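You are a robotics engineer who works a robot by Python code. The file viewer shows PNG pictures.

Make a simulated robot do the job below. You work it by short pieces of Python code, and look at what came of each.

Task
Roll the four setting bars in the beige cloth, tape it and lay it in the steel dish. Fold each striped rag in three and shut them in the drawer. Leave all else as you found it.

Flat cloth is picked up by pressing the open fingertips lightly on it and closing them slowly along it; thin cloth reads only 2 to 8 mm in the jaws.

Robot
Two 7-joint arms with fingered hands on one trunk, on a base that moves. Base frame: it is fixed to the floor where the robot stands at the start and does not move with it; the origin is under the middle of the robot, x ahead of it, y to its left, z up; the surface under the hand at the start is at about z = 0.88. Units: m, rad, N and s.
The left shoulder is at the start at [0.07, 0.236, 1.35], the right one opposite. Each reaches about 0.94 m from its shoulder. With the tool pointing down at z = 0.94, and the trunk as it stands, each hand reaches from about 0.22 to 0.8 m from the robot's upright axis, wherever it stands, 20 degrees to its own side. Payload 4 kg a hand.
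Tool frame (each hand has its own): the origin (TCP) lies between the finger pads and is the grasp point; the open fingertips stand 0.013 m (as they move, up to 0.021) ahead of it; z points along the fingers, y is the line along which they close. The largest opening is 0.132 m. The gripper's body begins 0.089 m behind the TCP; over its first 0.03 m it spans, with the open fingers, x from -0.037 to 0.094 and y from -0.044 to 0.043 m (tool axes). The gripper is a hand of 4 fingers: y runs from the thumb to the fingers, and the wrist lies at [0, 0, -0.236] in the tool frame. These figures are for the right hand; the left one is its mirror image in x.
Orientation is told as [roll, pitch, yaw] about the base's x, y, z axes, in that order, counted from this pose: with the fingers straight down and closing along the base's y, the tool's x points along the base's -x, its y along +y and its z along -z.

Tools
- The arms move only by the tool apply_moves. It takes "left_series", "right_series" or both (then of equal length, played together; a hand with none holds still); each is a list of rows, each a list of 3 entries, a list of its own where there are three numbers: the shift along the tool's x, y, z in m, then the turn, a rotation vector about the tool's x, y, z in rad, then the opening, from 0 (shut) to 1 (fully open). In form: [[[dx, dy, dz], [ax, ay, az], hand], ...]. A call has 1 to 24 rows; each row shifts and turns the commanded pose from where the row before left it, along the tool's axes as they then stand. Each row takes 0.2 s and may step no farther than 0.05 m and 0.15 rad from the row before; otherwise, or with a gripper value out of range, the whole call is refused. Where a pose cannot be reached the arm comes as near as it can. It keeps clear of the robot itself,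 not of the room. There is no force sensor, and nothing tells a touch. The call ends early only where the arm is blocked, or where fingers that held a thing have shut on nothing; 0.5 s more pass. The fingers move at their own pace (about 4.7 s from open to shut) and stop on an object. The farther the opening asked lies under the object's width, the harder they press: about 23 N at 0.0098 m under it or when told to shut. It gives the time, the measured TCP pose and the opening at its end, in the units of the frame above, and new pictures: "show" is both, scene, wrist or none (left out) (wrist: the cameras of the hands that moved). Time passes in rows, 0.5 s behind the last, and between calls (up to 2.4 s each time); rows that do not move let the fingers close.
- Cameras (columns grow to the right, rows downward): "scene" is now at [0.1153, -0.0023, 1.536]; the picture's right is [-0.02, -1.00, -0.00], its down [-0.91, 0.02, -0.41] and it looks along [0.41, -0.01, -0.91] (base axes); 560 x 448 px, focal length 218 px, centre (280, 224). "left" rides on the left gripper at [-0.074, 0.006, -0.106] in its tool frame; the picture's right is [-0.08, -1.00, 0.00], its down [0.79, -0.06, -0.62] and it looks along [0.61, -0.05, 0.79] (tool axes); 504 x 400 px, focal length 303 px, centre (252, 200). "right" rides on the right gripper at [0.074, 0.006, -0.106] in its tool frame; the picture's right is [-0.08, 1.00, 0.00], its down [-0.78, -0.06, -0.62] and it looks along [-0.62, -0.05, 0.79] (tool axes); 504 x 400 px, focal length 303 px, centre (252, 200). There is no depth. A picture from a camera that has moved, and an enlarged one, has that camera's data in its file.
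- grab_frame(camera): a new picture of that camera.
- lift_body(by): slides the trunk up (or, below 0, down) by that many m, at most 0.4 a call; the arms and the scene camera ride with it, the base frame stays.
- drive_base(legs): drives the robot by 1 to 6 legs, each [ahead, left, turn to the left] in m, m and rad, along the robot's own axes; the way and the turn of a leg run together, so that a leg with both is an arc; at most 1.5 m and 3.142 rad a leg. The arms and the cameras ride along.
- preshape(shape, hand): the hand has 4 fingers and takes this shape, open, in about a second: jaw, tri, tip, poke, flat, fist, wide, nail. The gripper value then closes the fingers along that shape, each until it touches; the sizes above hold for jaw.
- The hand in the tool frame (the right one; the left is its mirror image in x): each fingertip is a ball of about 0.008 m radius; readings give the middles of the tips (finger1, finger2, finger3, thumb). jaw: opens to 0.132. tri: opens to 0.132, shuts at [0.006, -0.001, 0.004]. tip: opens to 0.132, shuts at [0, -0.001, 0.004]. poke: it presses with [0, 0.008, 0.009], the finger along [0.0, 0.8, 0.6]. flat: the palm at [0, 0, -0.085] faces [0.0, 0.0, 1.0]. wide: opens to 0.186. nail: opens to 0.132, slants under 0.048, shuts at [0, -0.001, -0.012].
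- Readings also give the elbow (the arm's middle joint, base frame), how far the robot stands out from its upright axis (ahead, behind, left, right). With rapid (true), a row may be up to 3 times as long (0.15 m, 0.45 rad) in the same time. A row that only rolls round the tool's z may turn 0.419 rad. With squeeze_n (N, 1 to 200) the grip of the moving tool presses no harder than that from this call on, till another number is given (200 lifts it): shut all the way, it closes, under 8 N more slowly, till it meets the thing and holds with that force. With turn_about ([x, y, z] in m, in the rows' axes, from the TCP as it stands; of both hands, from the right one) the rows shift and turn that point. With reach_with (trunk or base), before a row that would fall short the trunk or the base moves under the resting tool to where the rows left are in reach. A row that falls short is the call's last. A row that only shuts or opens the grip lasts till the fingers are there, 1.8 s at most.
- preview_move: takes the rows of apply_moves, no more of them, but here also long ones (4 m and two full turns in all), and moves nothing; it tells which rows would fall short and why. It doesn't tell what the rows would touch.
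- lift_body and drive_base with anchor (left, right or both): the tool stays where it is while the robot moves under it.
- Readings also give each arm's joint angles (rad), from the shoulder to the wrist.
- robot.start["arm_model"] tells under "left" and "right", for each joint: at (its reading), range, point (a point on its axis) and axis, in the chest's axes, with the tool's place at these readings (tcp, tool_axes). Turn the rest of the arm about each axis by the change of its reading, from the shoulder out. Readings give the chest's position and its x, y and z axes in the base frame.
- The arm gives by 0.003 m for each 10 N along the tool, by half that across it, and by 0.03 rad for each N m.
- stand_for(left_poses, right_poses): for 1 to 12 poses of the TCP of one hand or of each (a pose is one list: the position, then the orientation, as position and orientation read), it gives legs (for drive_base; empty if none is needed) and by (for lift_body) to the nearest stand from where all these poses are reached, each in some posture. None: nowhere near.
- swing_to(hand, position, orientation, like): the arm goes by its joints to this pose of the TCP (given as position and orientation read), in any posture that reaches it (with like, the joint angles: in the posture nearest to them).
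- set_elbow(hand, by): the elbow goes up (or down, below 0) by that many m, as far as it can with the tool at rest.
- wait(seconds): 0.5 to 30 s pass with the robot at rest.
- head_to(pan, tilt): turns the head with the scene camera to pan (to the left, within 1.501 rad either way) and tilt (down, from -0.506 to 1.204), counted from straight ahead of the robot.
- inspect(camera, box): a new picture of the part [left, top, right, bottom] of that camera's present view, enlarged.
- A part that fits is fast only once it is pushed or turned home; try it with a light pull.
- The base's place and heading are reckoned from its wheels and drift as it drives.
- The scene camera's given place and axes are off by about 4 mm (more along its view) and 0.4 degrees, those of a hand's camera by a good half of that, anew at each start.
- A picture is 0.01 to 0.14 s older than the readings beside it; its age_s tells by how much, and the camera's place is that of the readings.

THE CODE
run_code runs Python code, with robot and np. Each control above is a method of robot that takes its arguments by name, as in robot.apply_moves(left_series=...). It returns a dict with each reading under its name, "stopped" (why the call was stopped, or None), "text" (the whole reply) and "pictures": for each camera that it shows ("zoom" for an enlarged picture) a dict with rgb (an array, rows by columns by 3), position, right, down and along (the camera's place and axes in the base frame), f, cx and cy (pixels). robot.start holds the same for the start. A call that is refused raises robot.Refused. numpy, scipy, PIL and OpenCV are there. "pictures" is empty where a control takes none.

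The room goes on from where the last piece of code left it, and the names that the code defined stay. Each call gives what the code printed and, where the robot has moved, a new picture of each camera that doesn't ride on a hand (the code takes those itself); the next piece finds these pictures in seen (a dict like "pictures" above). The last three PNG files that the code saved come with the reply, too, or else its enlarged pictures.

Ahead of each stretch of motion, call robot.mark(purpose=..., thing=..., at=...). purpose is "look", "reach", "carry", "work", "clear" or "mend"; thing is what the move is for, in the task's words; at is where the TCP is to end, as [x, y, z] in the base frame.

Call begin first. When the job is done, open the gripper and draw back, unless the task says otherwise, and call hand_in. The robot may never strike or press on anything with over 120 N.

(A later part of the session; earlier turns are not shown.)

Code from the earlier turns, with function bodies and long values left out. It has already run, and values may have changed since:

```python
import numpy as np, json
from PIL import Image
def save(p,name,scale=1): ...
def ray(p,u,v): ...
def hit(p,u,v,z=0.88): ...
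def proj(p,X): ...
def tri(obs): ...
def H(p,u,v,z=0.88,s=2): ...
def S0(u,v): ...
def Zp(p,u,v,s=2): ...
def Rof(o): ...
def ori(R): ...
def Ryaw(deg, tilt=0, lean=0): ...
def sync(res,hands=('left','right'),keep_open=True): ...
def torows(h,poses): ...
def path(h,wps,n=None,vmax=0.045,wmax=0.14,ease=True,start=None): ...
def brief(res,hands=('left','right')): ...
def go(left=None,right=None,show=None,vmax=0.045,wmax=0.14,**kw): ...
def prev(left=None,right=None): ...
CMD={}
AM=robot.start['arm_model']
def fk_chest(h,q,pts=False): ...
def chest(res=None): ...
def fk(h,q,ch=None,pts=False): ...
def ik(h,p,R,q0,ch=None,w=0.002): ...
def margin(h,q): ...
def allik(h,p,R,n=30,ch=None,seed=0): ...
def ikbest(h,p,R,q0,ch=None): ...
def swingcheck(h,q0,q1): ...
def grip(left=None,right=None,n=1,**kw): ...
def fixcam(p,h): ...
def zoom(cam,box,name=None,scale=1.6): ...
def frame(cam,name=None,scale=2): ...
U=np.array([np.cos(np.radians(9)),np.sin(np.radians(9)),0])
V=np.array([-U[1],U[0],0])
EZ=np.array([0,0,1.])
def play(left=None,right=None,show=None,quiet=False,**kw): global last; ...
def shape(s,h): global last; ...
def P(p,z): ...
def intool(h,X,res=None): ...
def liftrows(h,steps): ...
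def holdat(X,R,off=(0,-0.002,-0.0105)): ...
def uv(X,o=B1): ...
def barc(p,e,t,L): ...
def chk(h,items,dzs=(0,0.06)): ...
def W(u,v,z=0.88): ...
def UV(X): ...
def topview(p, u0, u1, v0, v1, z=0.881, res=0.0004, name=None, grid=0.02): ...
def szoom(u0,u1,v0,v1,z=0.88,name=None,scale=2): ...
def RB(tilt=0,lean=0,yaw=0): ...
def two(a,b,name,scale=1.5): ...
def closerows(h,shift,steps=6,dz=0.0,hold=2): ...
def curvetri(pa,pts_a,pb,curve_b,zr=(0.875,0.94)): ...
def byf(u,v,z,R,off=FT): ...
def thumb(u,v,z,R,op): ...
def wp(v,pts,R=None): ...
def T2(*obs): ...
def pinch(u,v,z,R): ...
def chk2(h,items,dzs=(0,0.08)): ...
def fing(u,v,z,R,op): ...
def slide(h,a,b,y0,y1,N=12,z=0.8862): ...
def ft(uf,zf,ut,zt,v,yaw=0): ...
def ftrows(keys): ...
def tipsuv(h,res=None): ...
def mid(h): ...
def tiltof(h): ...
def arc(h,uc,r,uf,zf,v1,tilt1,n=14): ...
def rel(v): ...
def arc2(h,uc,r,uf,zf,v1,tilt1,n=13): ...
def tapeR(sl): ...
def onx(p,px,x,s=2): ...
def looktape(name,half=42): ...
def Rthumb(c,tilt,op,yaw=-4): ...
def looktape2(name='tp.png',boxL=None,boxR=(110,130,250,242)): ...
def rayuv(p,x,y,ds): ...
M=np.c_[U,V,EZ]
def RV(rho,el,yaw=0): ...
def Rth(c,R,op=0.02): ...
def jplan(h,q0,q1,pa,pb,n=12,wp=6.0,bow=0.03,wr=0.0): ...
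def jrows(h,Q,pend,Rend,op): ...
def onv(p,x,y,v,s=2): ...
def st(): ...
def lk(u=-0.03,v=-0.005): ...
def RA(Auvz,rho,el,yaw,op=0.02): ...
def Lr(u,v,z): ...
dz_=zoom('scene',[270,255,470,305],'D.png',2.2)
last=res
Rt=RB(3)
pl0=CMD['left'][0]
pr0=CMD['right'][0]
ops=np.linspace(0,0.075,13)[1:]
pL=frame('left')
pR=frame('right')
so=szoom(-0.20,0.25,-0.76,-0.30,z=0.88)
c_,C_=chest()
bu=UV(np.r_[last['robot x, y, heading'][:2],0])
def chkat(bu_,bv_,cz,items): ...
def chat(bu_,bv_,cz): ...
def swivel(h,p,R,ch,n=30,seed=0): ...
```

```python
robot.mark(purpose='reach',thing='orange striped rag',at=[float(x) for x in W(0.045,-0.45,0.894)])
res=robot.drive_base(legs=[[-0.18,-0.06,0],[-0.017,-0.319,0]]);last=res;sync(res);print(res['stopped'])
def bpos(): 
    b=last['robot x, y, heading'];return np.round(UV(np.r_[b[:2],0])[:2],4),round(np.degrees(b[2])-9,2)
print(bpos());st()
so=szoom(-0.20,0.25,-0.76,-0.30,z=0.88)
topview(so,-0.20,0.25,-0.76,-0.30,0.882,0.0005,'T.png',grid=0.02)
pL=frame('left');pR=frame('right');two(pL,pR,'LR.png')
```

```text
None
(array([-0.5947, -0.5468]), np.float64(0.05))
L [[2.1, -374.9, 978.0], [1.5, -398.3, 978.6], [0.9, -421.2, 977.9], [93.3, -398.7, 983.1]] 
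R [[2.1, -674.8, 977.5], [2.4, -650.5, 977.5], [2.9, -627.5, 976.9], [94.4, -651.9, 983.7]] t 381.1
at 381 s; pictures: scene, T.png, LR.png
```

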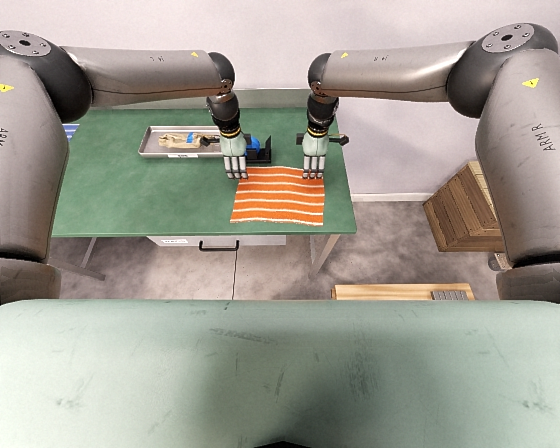

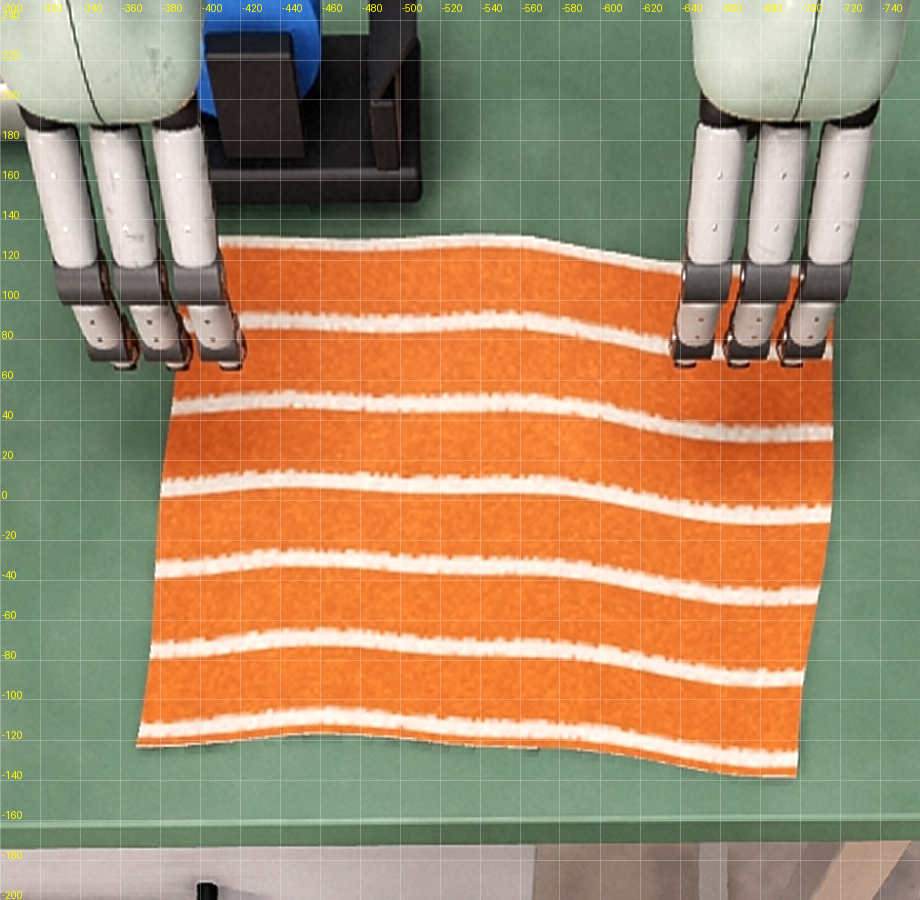

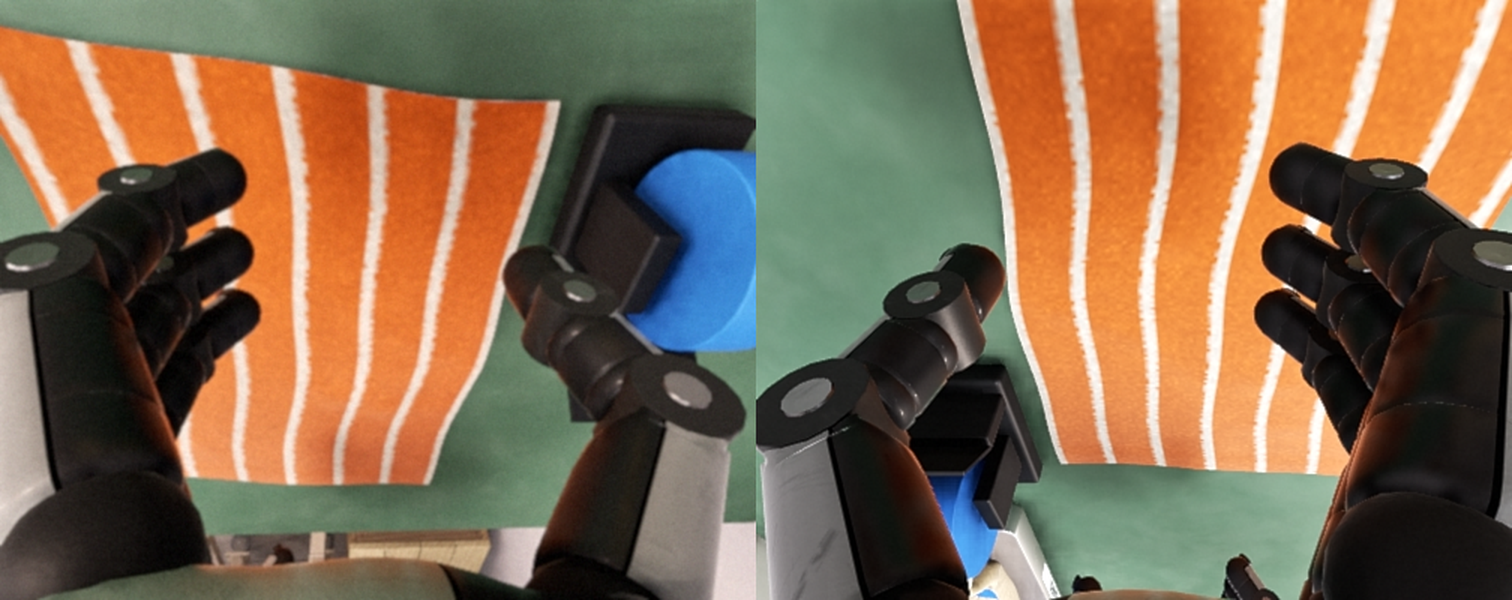

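```python
def tv2(u0,u1,vl,vr,z=0.882,res=0.0004,name='TLR.png',grid=0.02):
    pL=frame('left');pR=frame('right')
    A_=topview(pL,u0,u1,vl[0],vl[1],z,res,None,grid);B_=topview(pR,u0,u1,vr[0],vr[1],z,res,None,grid)
    im=Image.new('RGB',(A_.width+B_.width+6,A_.height));im.paste(A_,(0,0));im.paste(B_,(A_.width+6,0));im.save(name);return pL,pR
pL,pR=tv2(-0.19,0.15,(-0.56,-0.34),(-0.74,-0.52))
dz2=zoom('scene',[140,205,300,275],'D.png',2.2)
```

```text
at 381 s; pictures: TLR.png, D.png
```

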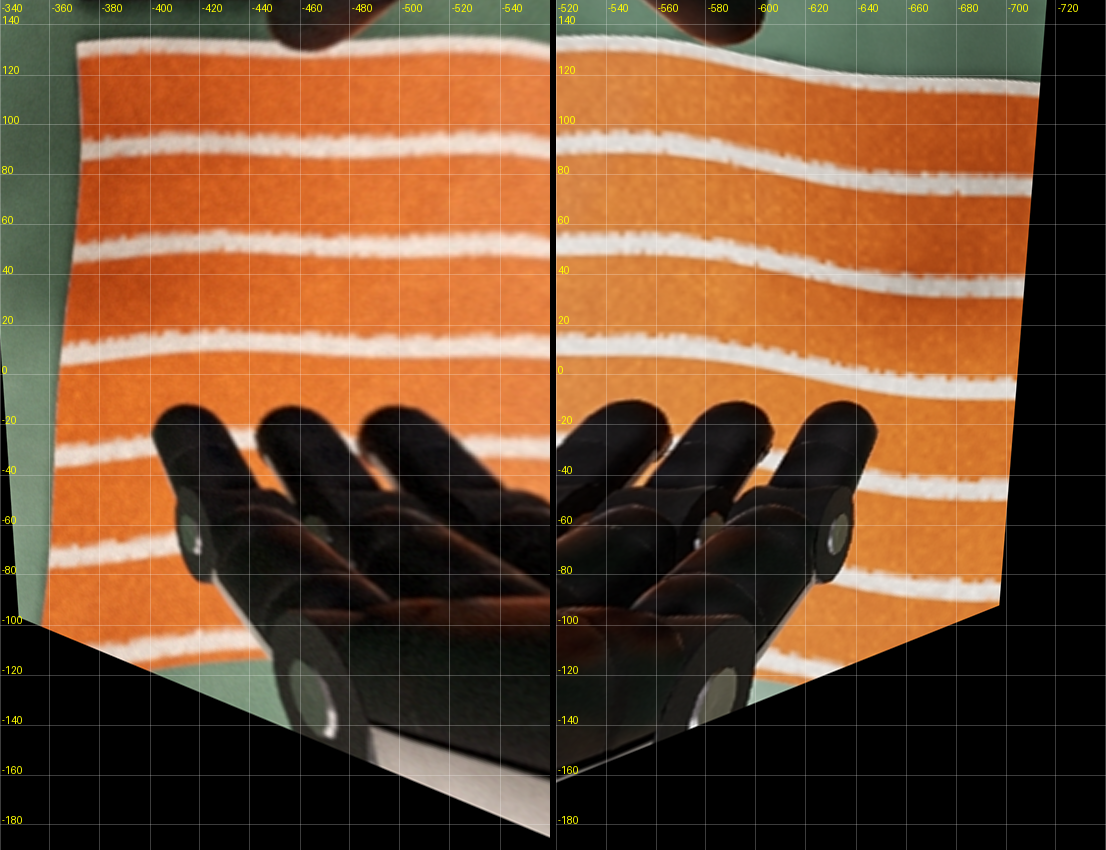

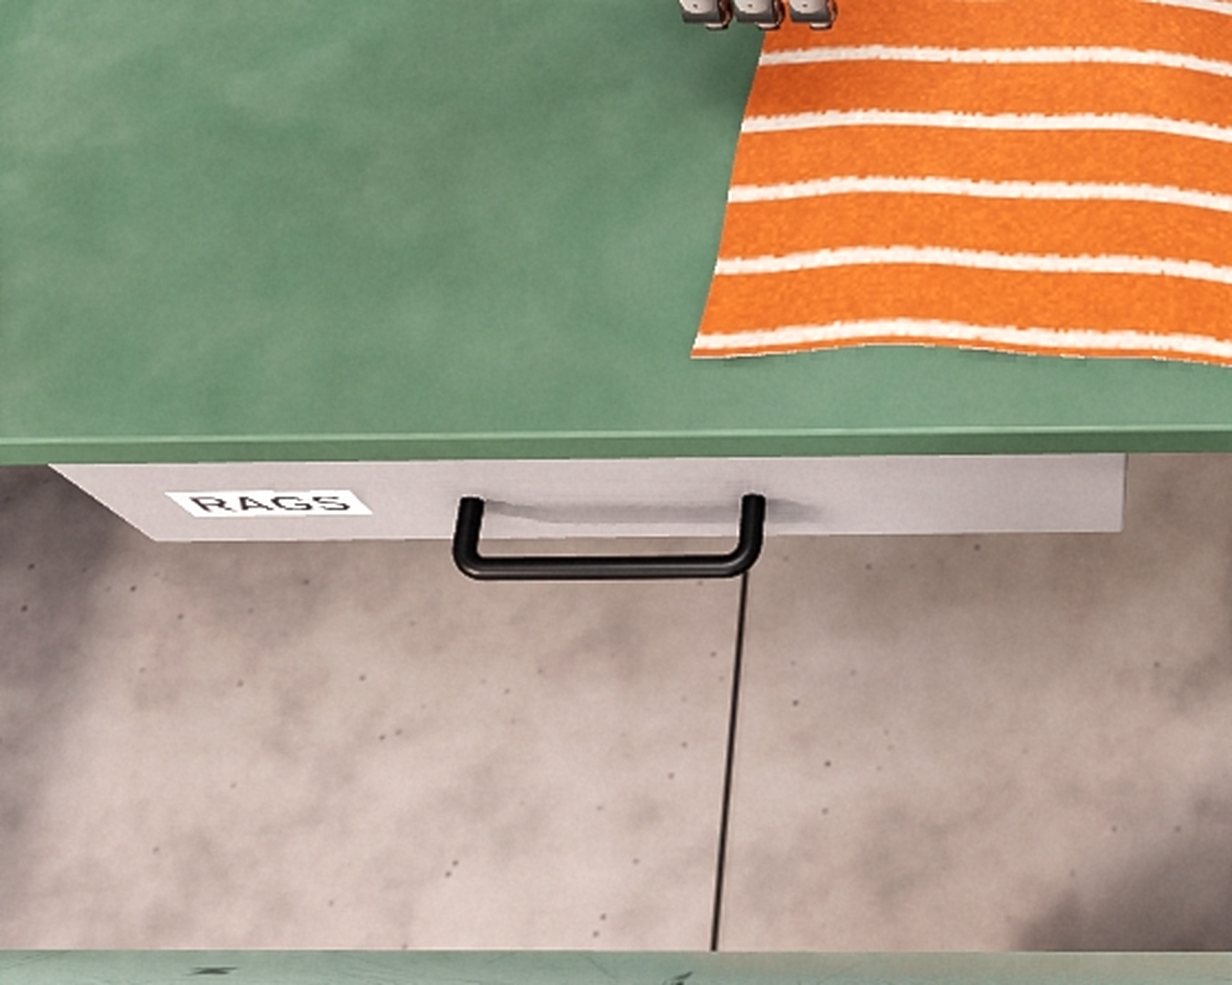

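```python
k=2.2
for nm,(x1,y1),(x2,y2) in [('BL',(103,507),(158,541)),('BR',(940,498),(1121,530)),('rootL',(427,486),(470,500)),('rootR',(673,483),(754,497)),('barL',(437,543),(468,564)),('barR',(677,541),(746,563))]:
    X,e=T2((dz_,x1/k,y1/k),(dz2,x2/k,y2/k));print(nm,np.round(X*1000,1),e)
def onu(p,x,y,u,s=2.2):
    o,d=ray(p,x/s,y/s);ou=UV(o);du=M.T@d;t=(u-ou[0])/du[0];return np.round((ou+du*t)*1000,1)
print('edge top',np.round(UV(hit(dz2,600/k,435/k,0.8795))*1000,1),'edge bottom',onu(dz2,600,458,-0.161),'front top L',onu(dz2,48,465,-0.155),'R',onu(dz2,1128,454,-0.155))
```

```text
BL [-159.4  -57.2  733.2] [0.0037 0.0037]
BR [-155.6 -568.6  742.1] [0.0016 0.0016]
rootL [-159.7 -242.3  792.3] [0.0028 0.0028]
rootR [-158.1 -384.2  793. ] [0.0023 0.0023]
barL [-191.5 -245.2  788. ] [0.0024 0.0024]
barR [-190.3 -382.2  787.4] [0.0017 0.0017]
edge top [-161.  -330.5  879.5] edge bottom [-161.  -323.9  853.7] front top L [-155.   -53.9  832.9] R [-155.  -570.   843.5]
at 381 s; pictures: none, as the robot has not moved
```

```python
vL,vR=-0.448,-0.637
def FT(uf,zf,ut,zt,v,yaw=0): 
    p,R_,o=ft(uf,zf,ut,zt,v,yaw);return (p,R_,o*0.132)
zt_=0.8868
robot.mark(purpose='reach',thing='orange striped rag',at=[float(x) for x in FT(13,zt_,89,zt_,vL)[0]])
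r=go(left=[FT(13,0.915,89,0.915,vL)+(4,),FT(13,zt_,89,zt_,vL)+(3,)],right=[FT(-3,0.915,73,0.915,vR)+(4,),FT(-3,zt_,73,zt_,vR)+(3,)],quiet=True);st()
robot.mark(purpose='work',thing='orange striped rag',at=[float(x) for x in FT(-57,zt_,19,zt_,vL)[0]])
r=go(left=[FT(-57,zt_,19,zt_,vL)+(6,)],right=[FT(-63,zt_,13,zt_,vR)+(6,)],quiet=True);st()
so=szoom(-0.24,0.16,-0.76,-0.32,z=0.88,name='S.png')
pL=frame('left');pR=frame('right');two(pL,pR,'LR.png')
```

```text
L [[13.0, -425.0, 890.4], [13.3, -447.6, 891.3], [13.3, -471.3, 891.6], [88.4, -448.0, 891.8]] 
R [[-4.5, -658.5, 889.7], [-2.4, -637.1, 888.9], [-4.3, -613.7, 889.6], [71.7, -636.5, 889.0]] t 383.1
L [[-54.3, -424.9, 889.4], [-55.5, -447.6, 890.5], [-55.5, -471.3, 890.8], [20.5, -448.6, 889.5]] 
R [[-63.0, -658.6, 889.7], [-60.9, -637.2, 889.0], [-62.8, -613.8, 889.6], [14.2, -636.4, 890.4]] t 385.0
at 385 s; pictures: scene, S.png, LR.png
```

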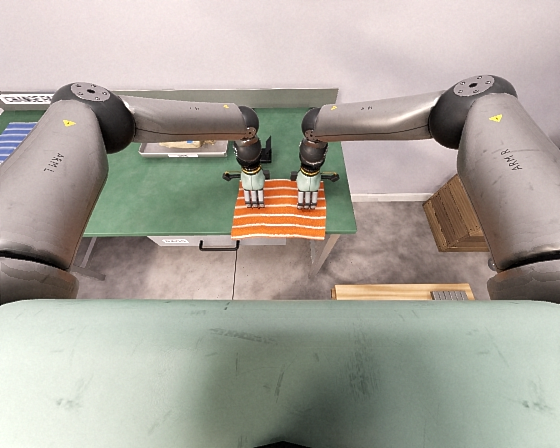

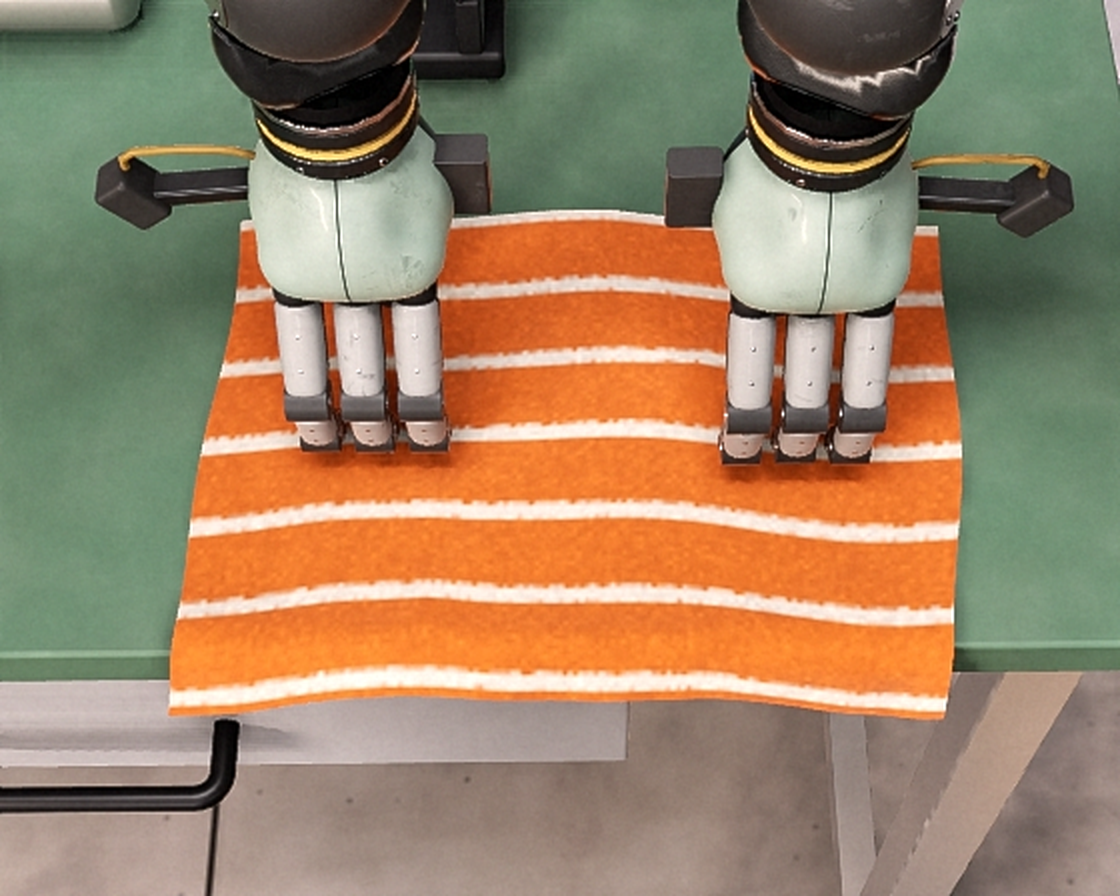

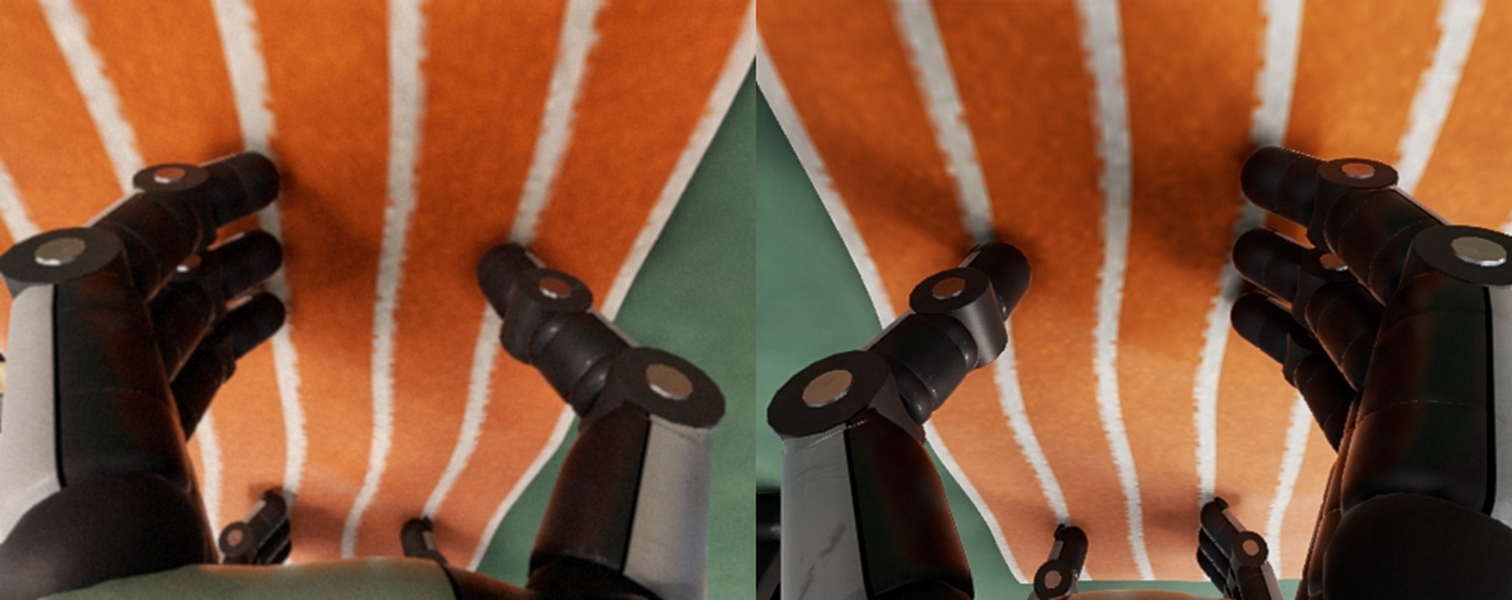

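```python
def ridge(ufL,ufR,D=76,z=0.8870,n=14):
    S={}
    for h,uf,v in (('left',ufL,vL),('right',ufR,vR)):
        S[h]=[ft(uf,z,uf+D+(18-D)*i/n,z,v) for i in range(1,n+1)];S[h]+=[S[h][-1]]*2
    return play(S['left'],S['right'],quiet=True,squeeze_n=15)
def gap(h):
    t=np.array(last[h+'_fingertips']);return round(np.linalg.norm(t[1]-t[3])*1000,1)
r=ridge(-57,-63);st();print(gap('left'),gap('right'),last['left_opening'],last['right_opening'])
so=szoom(-0.24,0.16,-0.76,-0.32,z=0.88,name='S.png')
pL=frame('left');pR=frame('right');two(pL,pR,'LR.png')
```

```text
L [[-54.4, -424.9, 892.0], [-59.5, -448.1, 889.3], [-53.6, -471.0, 892.6], [-47.3, -448.0, 894.7]] 
R [[-61.2, -658.7, 891.6], [-69.1, -636.5, 888.4], [-61.6, -612.7, 890.6], [-50.8, -636.1, 894.4]] t 388.7
13.3 19.3 0.0056 0.0052
at 389 s; pictures: scene, S.png, LR.png
```

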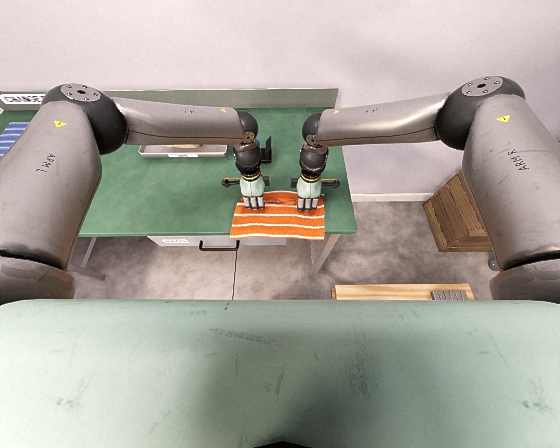

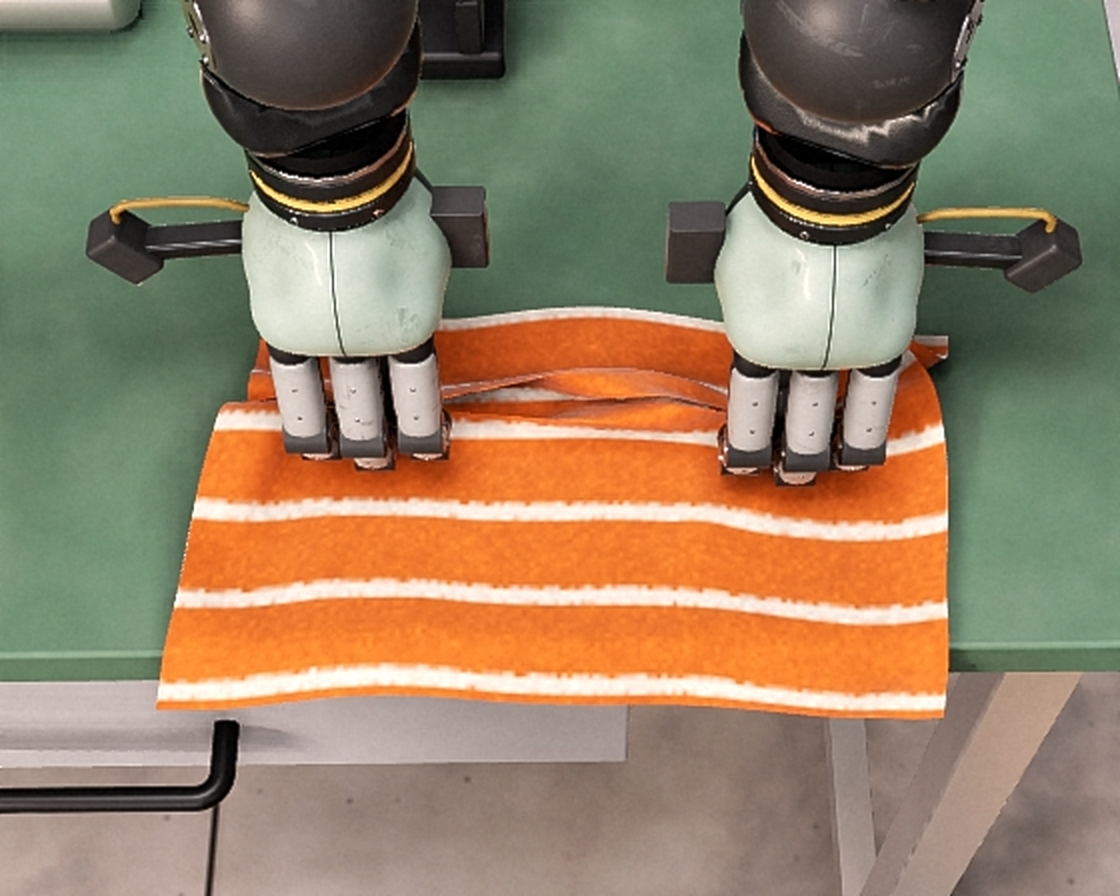

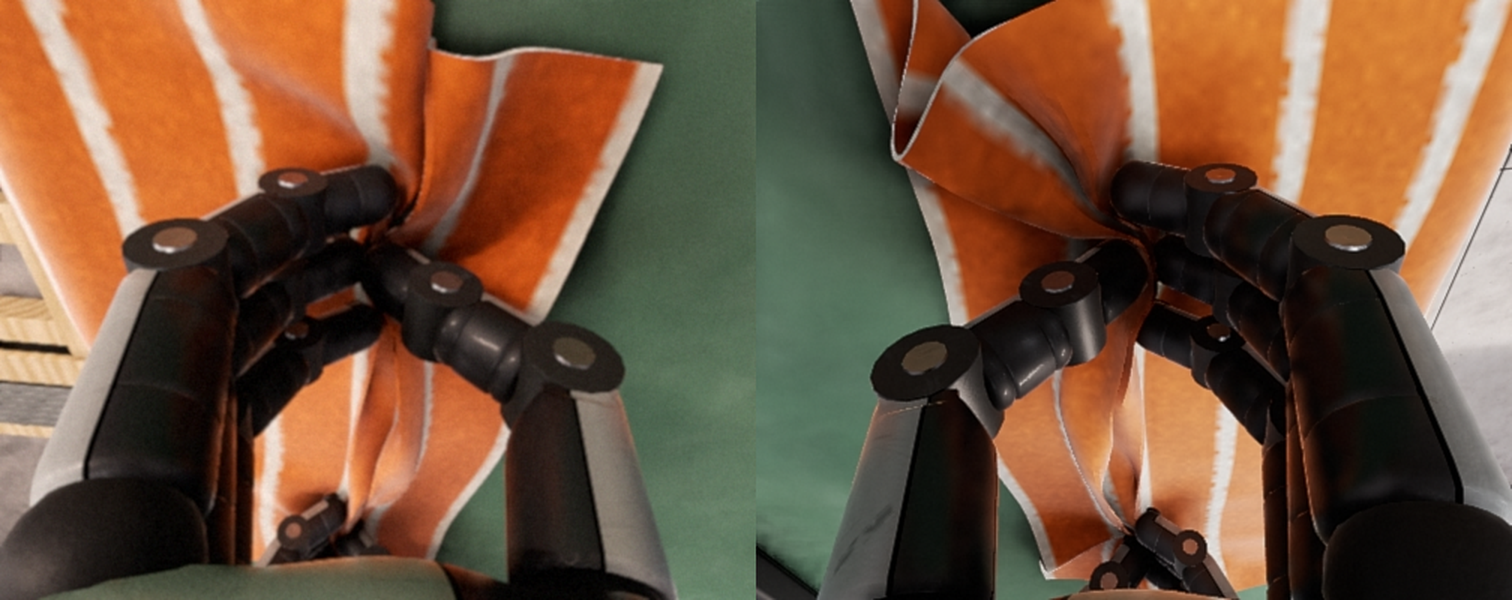

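```python
a=zoom('left',[180,0,360,200]);b=zoom('left',[190,170,340,340]);two(a,b,'A.png',1.6)
a=zoom('right',[70,0,320,200]);b=zoom('right',[170,130,330,390]);two(a,b,'B.png',1.6)
s=szoom(-0.12,0.05,-0.73,-0.36,z=0.89,name='S.png')
```

```text
at 389 s; pictures: A.png, B.png, S.png
```

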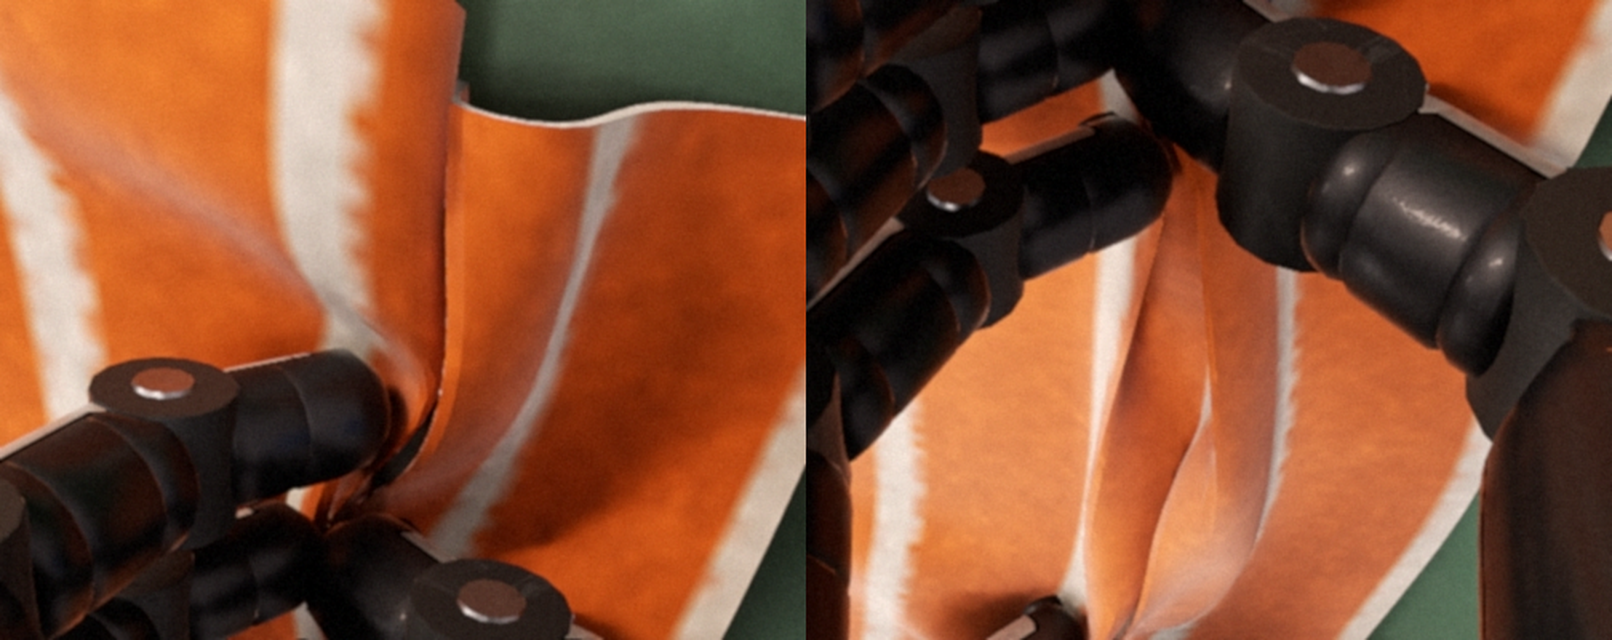

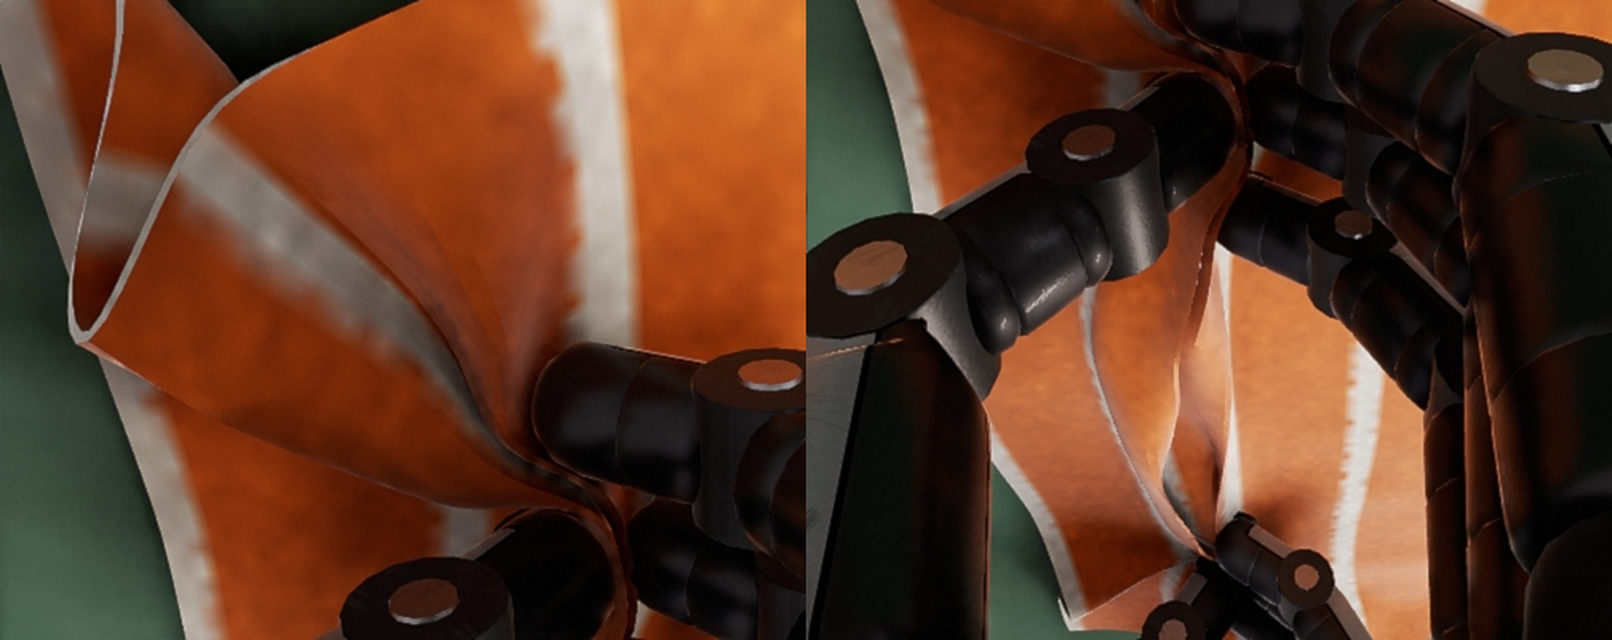

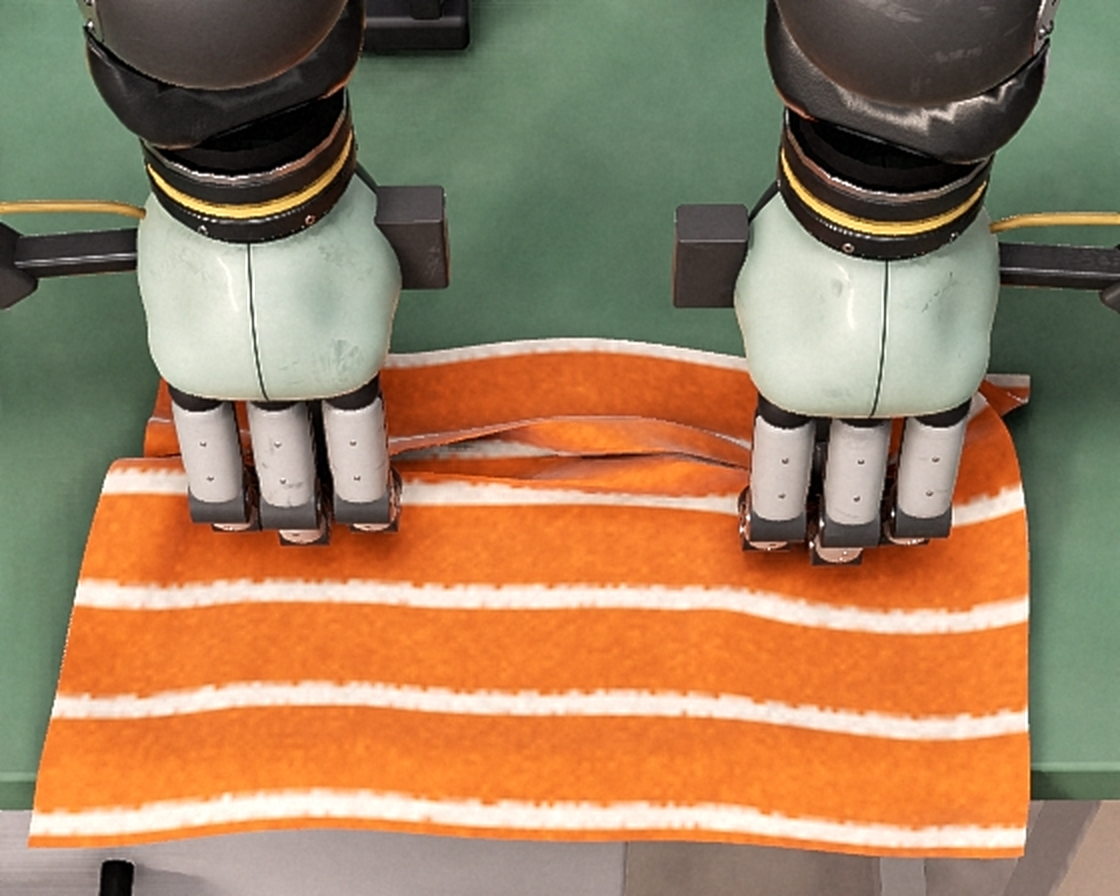

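```python
robot.mark(purpose='mend',thing='orange striped rag',at=[float(x) for x in FT(-72,0.93,-22,0.93,vL)[0]])
pr0=CMD['right'][0];Rr0=CMD['right'][1]
rl=ftrows([(0,-57,0.887,-39,0.887,vL,0),(2,-58,0.897,-36,0.897,vL,0),(5,-66,0.915,-28,0.915,vL,0),(9,-76,0.930,-18,0.930,vL,0)])
rr=path('right',[(pr0+EZ*0.038,Rr0,0.0,7)],n=9)
r=play(left=rl,right=rr,quiet=True);st();print(gap('left'),gap('right'))
so=szoom(-0.24,0.16,-0.76,-0.32,z=0.88,name='S.png')
pL=frame('left');pR=frame('right');two(pL,pR,'LR.png')
```

```text
L [[-75.1, -425.3, 929.9], [-76.5, -447.7, 930.0], [-76.0, -470.4, 929.6], [-19.7, -447.8, 931.1]] 
R [[-55.5, -659.8, 928.1], [-69.1, -636.4, 924.4], [-57.4, -614.1, 928.1], [-52.5, -636.3, 929.3]] t 391.5
56.8 17.4
at 392 s; pictures: scene, S.png, LR.png
```

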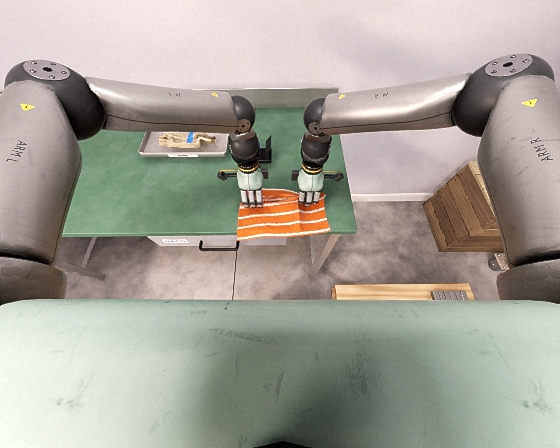

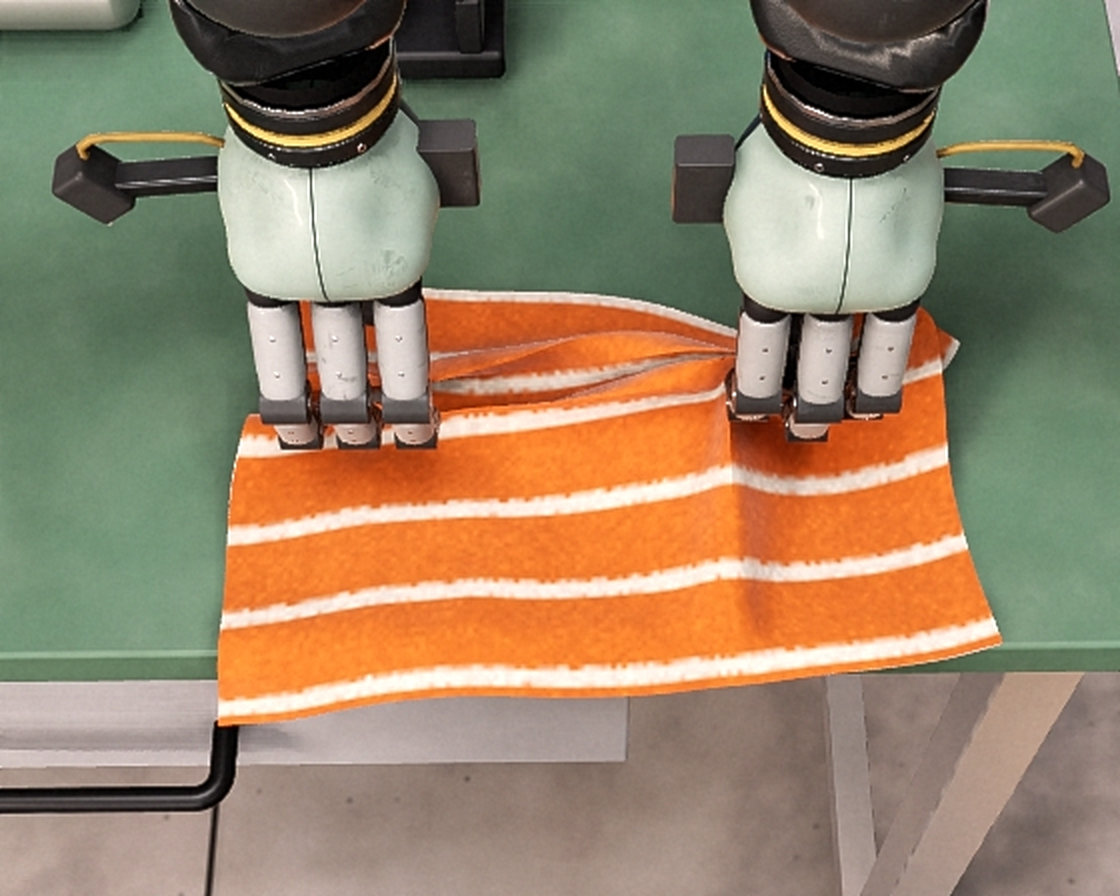

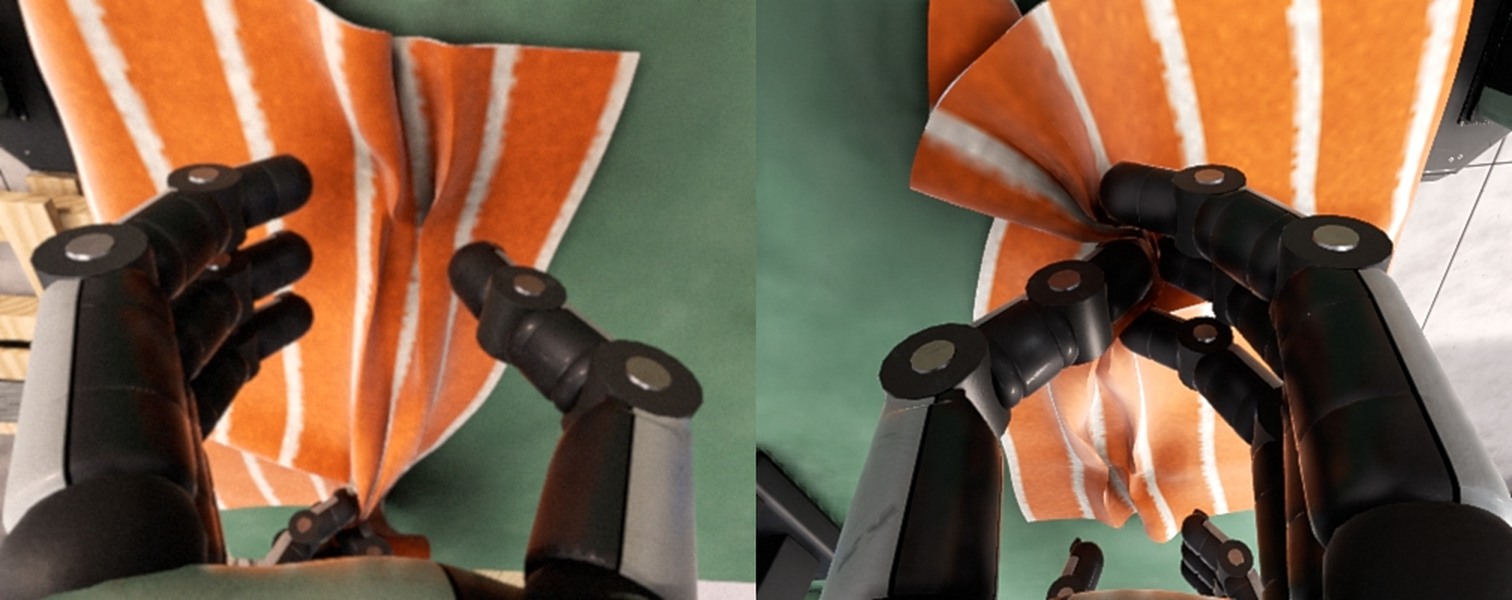

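```python
pL,pR=tv2(-0.20,0.08,(-0.58,-0.34),(-0.76,-0.52),z=0.886)
```

```text
at 392 s; pictures: TLR.png
```

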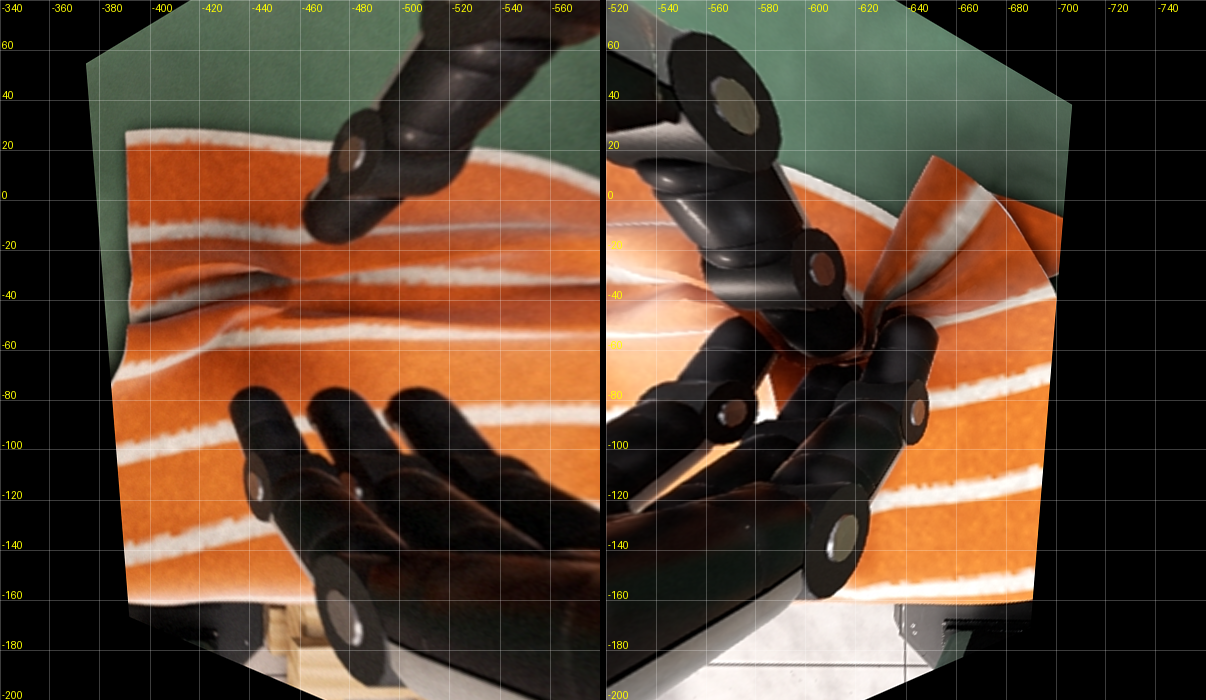

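```python
vL=-0.460
rl=ftrows([(0,-76,0.930,-18,0.930,-0.448,0),(4,-68,0.902,-3,0.902,vL,0),(7,-66,0.8875,-2,0.8875,vL,0),(11,-66,0.8875,8,0.8875,vL,0),(22,-66,0.8875,38,0.8875,vL,0)])
rr=ftrows([(0,-63,0.925,-45,0.925,vR,0),(4,-70,0.902,-52,0.902,vR,0),(7,-74,0.8875,-56,0.8875,vR,0),(9,-74,0.8875,-50,0.8875,vR,0),(22,-74,0.8875,6,0.8875,vR,0)])
robot.mark(purpose='mend',thing='orange striped rag',at=[float(x) for x in rl[-1][0]])
r=play(left=rl,right=rr,quiet=True);st()
so=szoom(-0.24,0.16,-0.76,-0.32,z=0.88,name='S.png')
pL=frame('left');pR=frame('right');two(pL,pR,'LR.png')
```

```text
L [[-68.3, -436.2, 888.9], [-65.9, -459.6, 889.2], [-67.1, -483.2, 888.9], [39.3, -460.3, 889.3]] 
R [[-77.9, -660.5, 888.9], [-76.0, -636.9, 888.4], [-72.6, -614.4, 888.9], [4.9, -636.4, 889.3]] t 396.6
at 398 s; pictures: scene, S.png, LR.png
```

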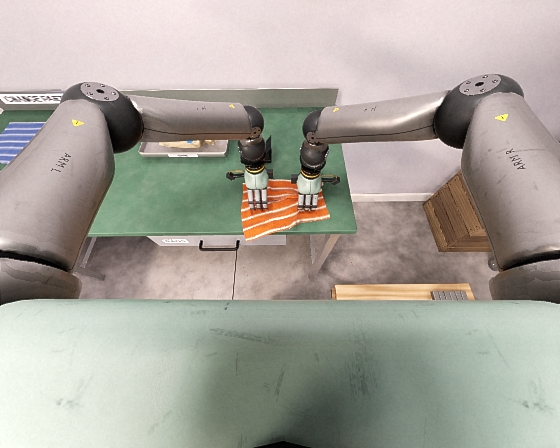

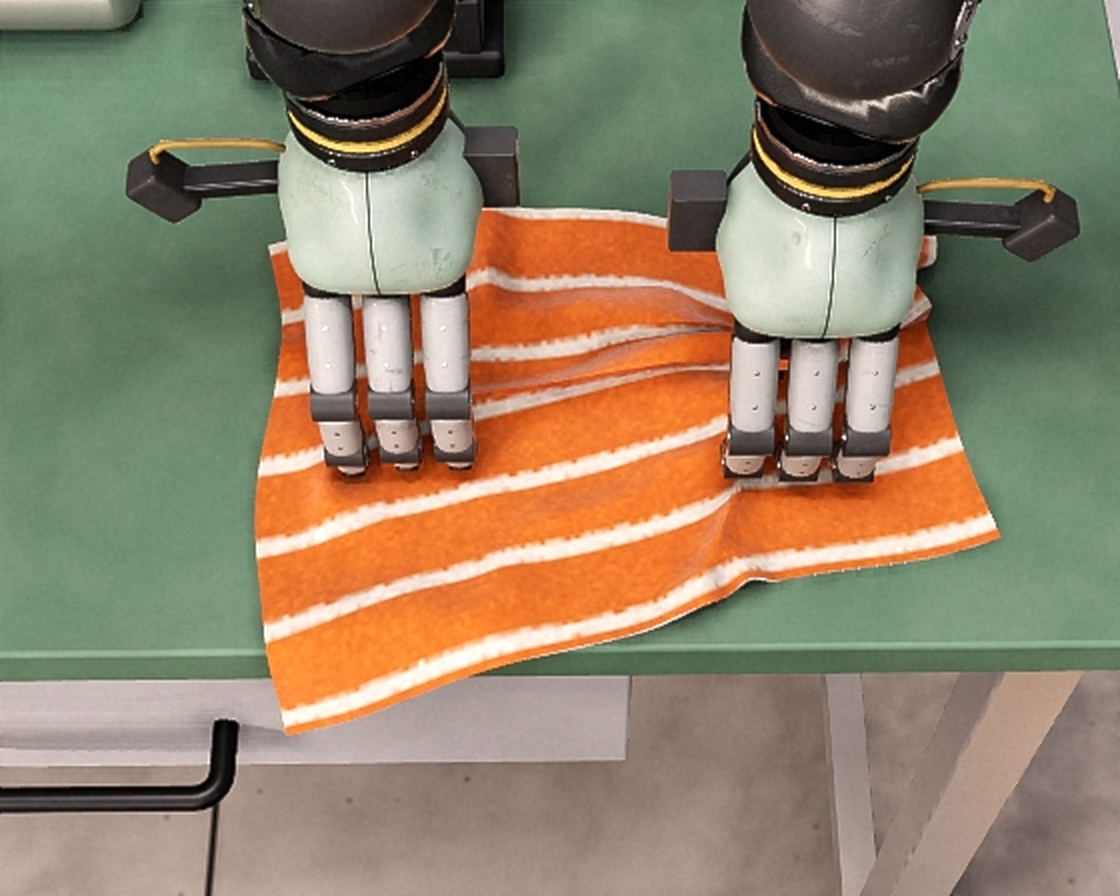

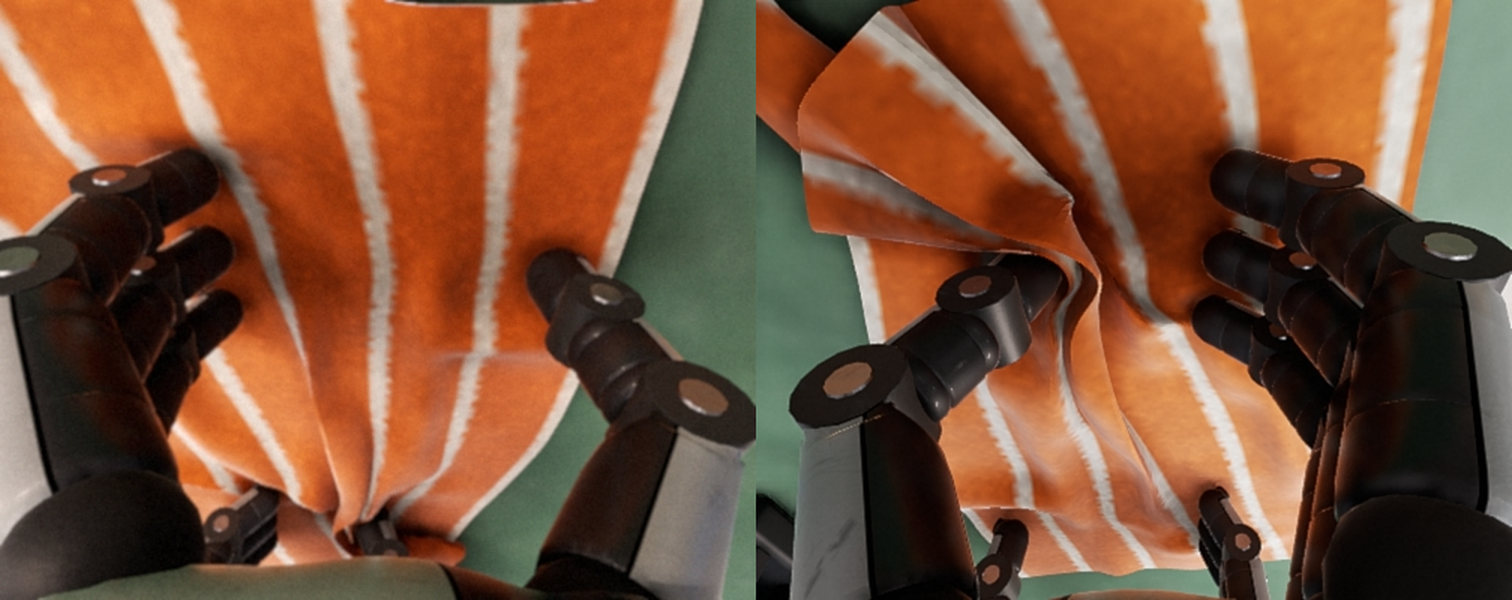

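```python
pL,pR=tv2(-0.20,0.10,(-0.58,-0.36),(-0.76,-0.52),z=0.883)
topview(so,-0.22,0.12,-0.76,-0.36,0.882,0.0004,'T.png',grid=0.02)
```

```text
at 398 s; pictures: TLR.png, T.png
```

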